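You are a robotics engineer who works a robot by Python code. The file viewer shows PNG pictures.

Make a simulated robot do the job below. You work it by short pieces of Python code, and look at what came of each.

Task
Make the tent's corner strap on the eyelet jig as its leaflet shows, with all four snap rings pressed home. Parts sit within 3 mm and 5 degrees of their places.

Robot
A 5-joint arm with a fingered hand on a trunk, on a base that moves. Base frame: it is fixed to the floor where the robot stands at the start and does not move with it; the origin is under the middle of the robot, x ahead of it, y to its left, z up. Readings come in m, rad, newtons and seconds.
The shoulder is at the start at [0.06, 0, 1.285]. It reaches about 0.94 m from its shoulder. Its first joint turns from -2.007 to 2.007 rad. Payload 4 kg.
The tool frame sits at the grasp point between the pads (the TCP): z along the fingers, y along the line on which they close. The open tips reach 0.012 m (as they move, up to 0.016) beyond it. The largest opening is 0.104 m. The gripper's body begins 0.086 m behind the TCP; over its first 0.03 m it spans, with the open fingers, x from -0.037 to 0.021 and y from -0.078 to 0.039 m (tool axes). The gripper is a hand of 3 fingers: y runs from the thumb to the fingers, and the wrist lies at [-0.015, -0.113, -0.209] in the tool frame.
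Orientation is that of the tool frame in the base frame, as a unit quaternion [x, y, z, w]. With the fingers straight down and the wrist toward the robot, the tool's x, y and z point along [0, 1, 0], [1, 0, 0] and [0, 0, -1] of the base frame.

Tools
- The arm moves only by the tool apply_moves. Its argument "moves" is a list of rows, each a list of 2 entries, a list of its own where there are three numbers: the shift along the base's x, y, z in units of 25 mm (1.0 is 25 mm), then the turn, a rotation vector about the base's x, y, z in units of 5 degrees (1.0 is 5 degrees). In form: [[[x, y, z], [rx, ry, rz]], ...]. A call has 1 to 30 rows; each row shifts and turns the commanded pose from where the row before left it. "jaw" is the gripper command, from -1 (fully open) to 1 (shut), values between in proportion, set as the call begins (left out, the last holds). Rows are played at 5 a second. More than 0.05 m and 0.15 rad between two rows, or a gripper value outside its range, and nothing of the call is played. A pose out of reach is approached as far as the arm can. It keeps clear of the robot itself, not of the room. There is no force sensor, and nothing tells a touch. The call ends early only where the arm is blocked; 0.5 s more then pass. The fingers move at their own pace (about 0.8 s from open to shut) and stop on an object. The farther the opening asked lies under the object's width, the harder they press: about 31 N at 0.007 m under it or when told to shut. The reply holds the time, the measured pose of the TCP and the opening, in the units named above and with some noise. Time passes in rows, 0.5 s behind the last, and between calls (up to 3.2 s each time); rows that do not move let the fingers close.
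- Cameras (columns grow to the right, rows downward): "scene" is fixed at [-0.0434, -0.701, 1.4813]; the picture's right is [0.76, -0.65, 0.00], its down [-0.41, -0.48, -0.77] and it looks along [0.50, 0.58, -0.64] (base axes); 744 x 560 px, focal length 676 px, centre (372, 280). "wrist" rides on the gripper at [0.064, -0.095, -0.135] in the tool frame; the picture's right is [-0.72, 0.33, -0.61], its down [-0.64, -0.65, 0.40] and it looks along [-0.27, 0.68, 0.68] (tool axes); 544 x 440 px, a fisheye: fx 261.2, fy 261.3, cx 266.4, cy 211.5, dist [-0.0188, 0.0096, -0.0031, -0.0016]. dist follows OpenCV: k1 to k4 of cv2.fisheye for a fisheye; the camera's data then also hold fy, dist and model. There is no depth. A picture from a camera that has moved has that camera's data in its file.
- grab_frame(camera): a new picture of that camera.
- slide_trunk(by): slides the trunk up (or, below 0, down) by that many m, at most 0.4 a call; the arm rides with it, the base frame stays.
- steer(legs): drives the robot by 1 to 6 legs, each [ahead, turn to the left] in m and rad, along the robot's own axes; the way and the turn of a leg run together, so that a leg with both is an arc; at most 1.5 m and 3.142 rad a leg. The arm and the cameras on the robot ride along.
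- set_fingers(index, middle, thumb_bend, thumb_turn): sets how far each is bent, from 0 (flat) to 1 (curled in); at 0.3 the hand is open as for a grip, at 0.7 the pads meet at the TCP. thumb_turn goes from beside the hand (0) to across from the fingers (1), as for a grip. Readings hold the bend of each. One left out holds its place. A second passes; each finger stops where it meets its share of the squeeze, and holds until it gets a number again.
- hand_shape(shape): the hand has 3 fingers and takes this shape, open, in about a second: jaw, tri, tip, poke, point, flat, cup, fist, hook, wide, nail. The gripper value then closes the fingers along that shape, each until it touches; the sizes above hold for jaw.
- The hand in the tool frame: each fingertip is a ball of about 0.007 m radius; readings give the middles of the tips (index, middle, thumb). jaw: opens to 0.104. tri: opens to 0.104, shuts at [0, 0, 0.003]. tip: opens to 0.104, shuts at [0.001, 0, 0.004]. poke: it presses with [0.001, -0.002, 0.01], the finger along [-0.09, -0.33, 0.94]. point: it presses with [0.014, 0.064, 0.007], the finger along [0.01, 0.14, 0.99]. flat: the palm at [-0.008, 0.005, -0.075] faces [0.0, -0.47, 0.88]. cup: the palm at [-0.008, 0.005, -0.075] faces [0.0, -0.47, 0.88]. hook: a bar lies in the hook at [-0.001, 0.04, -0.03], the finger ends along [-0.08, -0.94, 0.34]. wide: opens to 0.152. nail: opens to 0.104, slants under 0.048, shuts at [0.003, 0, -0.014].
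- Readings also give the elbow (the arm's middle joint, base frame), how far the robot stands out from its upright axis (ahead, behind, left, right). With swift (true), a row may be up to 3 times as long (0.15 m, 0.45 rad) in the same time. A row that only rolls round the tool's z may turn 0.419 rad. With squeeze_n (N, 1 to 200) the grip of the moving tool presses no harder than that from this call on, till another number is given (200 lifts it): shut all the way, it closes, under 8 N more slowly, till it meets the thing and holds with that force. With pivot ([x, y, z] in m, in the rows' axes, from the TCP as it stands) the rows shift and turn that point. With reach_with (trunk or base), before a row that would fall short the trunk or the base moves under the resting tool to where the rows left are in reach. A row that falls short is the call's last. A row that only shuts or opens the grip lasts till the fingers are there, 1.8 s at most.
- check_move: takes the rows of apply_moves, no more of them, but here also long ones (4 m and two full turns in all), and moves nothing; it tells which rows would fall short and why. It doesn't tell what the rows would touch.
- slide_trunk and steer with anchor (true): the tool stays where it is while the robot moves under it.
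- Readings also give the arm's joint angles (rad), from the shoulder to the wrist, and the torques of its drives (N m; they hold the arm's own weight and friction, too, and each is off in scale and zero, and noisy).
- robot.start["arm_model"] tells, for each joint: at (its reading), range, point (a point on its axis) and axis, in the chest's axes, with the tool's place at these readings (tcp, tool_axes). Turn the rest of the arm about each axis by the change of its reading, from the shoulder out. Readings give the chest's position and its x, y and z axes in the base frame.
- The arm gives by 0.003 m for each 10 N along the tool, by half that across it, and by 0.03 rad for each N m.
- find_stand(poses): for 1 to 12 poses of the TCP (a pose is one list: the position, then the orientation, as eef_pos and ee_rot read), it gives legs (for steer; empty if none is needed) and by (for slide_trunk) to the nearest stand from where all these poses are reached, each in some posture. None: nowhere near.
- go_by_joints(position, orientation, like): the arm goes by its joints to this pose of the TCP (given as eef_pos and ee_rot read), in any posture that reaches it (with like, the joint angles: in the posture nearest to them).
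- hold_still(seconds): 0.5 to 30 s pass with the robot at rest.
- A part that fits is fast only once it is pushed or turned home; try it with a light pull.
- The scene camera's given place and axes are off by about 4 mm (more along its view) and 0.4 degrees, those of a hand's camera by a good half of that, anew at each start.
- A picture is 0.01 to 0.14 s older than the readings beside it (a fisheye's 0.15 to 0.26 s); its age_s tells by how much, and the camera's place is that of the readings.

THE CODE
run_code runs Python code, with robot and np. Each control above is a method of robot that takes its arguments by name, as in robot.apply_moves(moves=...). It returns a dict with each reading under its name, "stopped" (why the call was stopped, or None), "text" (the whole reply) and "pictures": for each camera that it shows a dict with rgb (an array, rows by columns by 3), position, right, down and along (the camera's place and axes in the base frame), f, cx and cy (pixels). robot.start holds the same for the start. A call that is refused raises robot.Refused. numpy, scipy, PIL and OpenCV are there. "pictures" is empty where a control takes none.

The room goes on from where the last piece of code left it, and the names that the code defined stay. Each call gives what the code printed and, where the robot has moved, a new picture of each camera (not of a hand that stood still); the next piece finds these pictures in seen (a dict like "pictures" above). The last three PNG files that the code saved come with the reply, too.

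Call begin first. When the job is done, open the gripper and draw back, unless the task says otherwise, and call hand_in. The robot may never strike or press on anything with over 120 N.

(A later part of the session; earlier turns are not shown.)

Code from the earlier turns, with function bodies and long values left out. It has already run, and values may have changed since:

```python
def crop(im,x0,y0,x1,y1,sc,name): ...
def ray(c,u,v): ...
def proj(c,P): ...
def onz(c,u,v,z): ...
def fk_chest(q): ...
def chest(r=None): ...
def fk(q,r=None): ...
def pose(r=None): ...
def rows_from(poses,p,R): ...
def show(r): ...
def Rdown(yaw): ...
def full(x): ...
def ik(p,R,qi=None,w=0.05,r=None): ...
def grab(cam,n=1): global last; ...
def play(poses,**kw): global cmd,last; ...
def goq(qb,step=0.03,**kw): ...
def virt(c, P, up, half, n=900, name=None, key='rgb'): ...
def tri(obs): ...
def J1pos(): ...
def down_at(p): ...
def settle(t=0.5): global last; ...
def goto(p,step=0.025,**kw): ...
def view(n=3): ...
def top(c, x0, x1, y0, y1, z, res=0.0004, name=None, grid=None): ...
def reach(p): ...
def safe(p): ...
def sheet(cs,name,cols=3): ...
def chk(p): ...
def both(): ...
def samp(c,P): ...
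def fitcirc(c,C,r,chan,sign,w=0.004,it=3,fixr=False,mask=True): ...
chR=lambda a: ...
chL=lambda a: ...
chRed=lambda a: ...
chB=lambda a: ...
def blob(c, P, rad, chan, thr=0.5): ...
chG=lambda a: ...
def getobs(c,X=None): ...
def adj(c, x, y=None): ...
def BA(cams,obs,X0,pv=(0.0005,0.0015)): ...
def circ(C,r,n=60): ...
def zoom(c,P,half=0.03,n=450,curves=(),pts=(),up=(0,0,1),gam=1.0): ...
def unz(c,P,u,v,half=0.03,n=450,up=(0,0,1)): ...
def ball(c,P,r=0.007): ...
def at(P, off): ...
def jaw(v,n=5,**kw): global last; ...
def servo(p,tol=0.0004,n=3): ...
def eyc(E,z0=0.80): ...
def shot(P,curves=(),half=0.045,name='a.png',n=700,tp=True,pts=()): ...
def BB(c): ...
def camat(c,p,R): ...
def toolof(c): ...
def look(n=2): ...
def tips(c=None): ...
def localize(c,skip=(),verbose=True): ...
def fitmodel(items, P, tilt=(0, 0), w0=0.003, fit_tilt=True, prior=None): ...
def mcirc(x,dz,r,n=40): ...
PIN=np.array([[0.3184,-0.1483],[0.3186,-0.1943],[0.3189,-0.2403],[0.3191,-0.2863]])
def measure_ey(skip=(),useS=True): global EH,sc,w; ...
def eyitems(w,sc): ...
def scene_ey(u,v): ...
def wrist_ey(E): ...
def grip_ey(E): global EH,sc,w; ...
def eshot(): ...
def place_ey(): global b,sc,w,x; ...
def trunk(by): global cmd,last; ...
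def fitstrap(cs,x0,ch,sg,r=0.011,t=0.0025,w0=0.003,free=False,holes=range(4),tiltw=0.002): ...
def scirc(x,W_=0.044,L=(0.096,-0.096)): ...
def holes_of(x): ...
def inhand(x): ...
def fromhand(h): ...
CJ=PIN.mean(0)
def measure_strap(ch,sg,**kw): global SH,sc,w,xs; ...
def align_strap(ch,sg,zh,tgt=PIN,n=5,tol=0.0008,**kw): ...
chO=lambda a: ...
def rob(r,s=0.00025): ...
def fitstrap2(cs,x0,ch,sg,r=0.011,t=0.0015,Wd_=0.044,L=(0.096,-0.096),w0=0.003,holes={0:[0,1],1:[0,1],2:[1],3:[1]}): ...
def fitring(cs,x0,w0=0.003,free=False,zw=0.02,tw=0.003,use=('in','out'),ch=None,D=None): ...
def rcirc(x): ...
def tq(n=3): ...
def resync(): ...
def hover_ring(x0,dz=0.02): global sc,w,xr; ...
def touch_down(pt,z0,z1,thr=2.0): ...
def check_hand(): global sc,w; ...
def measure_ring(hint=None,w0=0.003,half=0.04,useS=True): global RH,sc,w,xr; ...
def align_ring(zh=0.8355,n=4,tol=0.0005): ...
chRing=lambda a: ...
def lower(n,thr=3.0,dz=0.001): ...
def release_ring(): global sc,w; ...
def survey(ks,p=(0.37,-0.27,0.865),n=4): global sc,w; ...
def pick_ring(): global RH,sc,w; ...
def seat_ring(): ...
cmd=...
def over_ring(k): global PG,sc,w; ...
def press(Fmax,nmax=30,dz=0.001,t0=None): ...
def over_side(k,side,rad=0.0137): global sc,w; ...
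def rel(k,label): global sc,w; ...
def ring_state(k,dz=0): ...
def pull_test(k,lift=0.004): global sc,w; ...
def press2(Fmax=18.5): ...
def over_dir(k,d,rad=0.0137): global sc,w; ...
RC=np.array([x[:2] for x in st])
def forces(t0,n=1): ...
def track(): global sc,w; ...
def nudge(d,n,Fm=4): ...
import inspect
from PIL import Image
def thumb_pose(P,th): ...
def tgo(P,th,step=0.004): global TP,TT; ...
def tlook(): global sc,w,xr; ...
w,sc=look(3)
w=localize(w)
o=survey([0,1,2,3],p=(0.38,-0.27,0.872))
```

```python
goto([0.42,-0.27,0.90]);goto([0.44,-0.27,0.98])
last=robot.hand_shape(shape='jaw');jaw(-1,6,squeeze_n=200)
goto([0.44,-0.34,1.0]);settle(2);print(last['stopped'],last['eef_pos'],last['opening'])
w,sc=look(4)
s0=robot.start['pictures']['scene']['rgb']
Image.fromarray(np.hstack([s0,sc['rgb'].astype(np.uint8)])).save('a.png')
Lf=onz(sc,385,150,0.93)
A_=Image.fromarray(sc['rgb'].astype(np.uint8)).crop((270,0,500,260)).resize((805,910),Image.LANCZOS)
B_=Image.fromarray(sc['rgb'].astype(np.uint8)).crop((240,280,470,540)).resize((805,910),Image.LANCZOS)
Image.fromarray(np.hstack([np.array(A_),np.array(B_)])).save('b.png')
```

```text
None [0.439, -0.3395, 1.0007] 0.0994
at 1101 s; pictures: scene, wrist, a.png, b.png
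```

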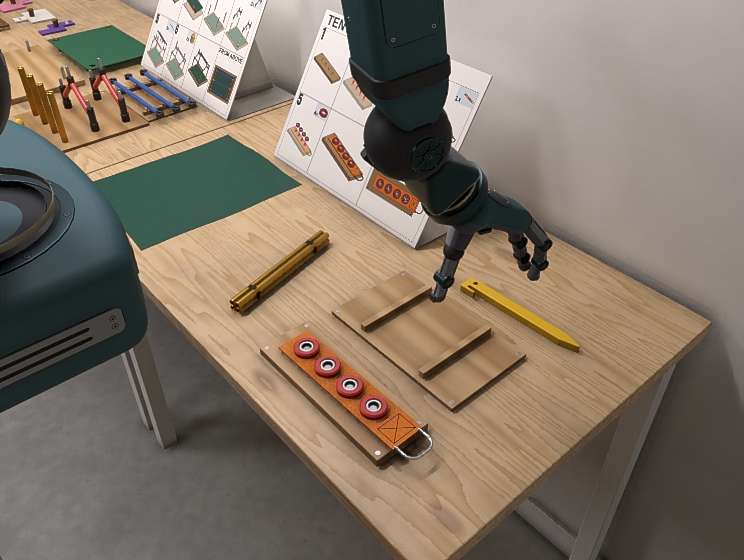

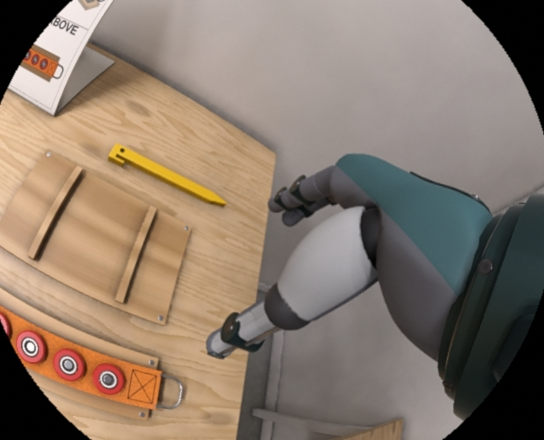

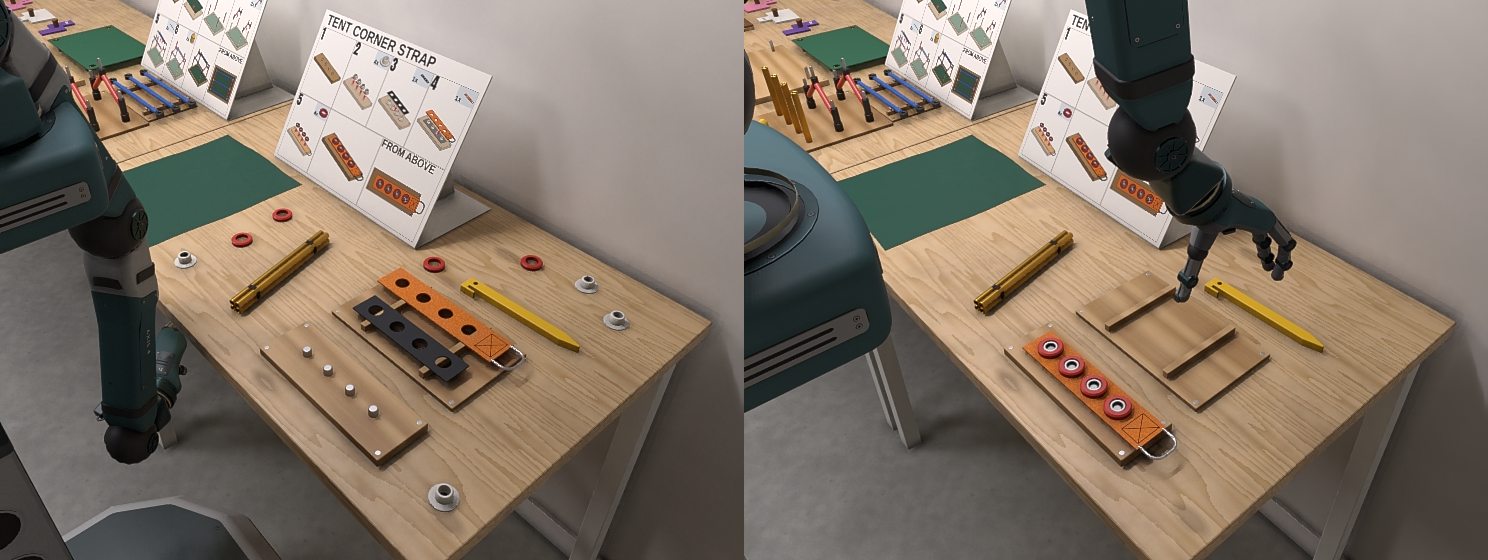

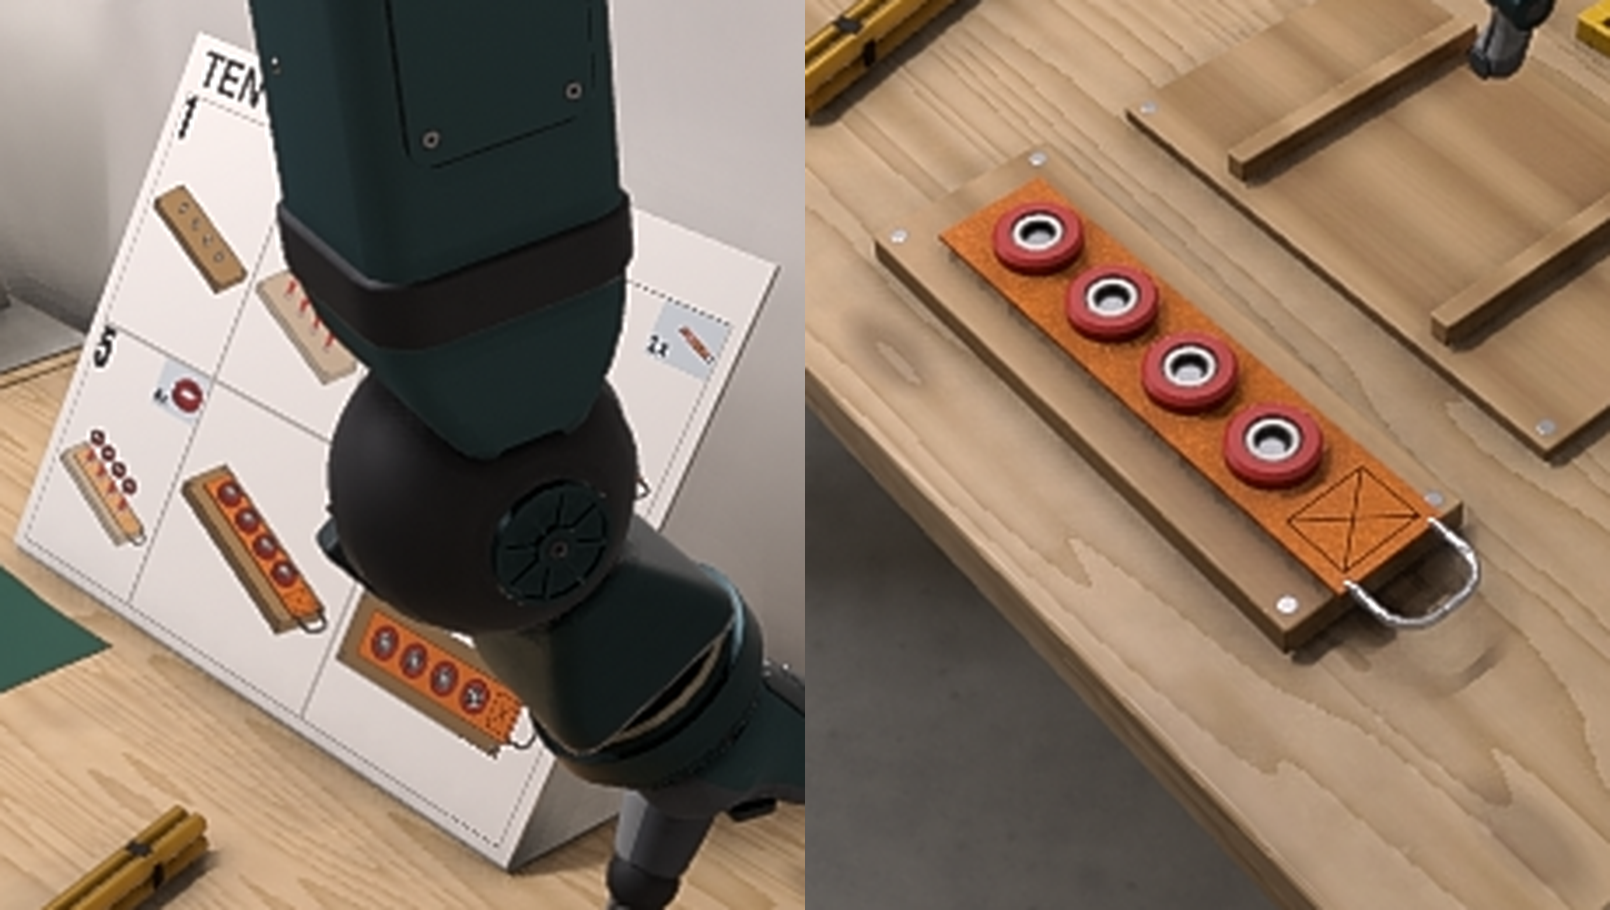

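```python
cs=[(939,238),(1040,181),(1343,595),(1435,517)]
Q=np.array([onz(sc,(u-805+0.5)/3.5+240-0.5,(v+0.5)/3.5+280-0.5,0.8228) for u,v in cs]);print(Q)
a,b=Q[:2].mean(0),Q[2:].mean(0);Pn=np.array(PIN)[:,:2]
ang=np.degrees(np.arctan2(*(b-a)[[0,1]]*[1,-1])-np.arctan2(*(Pn[3]-Pn[0])*[1,-1]))
u=(b-a)[:2]/np.linalg.norm((b-a)[:2]);print('angle',ang,'offset at pins mm',[round(float(u[0]*(p-a[:2])[1]-u[1]*(p-a[:2])[0])*1000,2) for p in Pn])
```

```text
[[ 0.2907 -0.1197  0.8228]
 [ 0.3402 -0.1194  0.8228]
 [ 0.2969 -0.3491  0.8228]
 [ 0.3433 -0.3457  0.8228]]
angle 0.8790331720650411 offset at pins mm [2.35, 1.61, 0.97, 0.23]
at 1101 s; pictures: none, as the robot has not moved
```

Request:
hand_in()

```text
Handed in.
```

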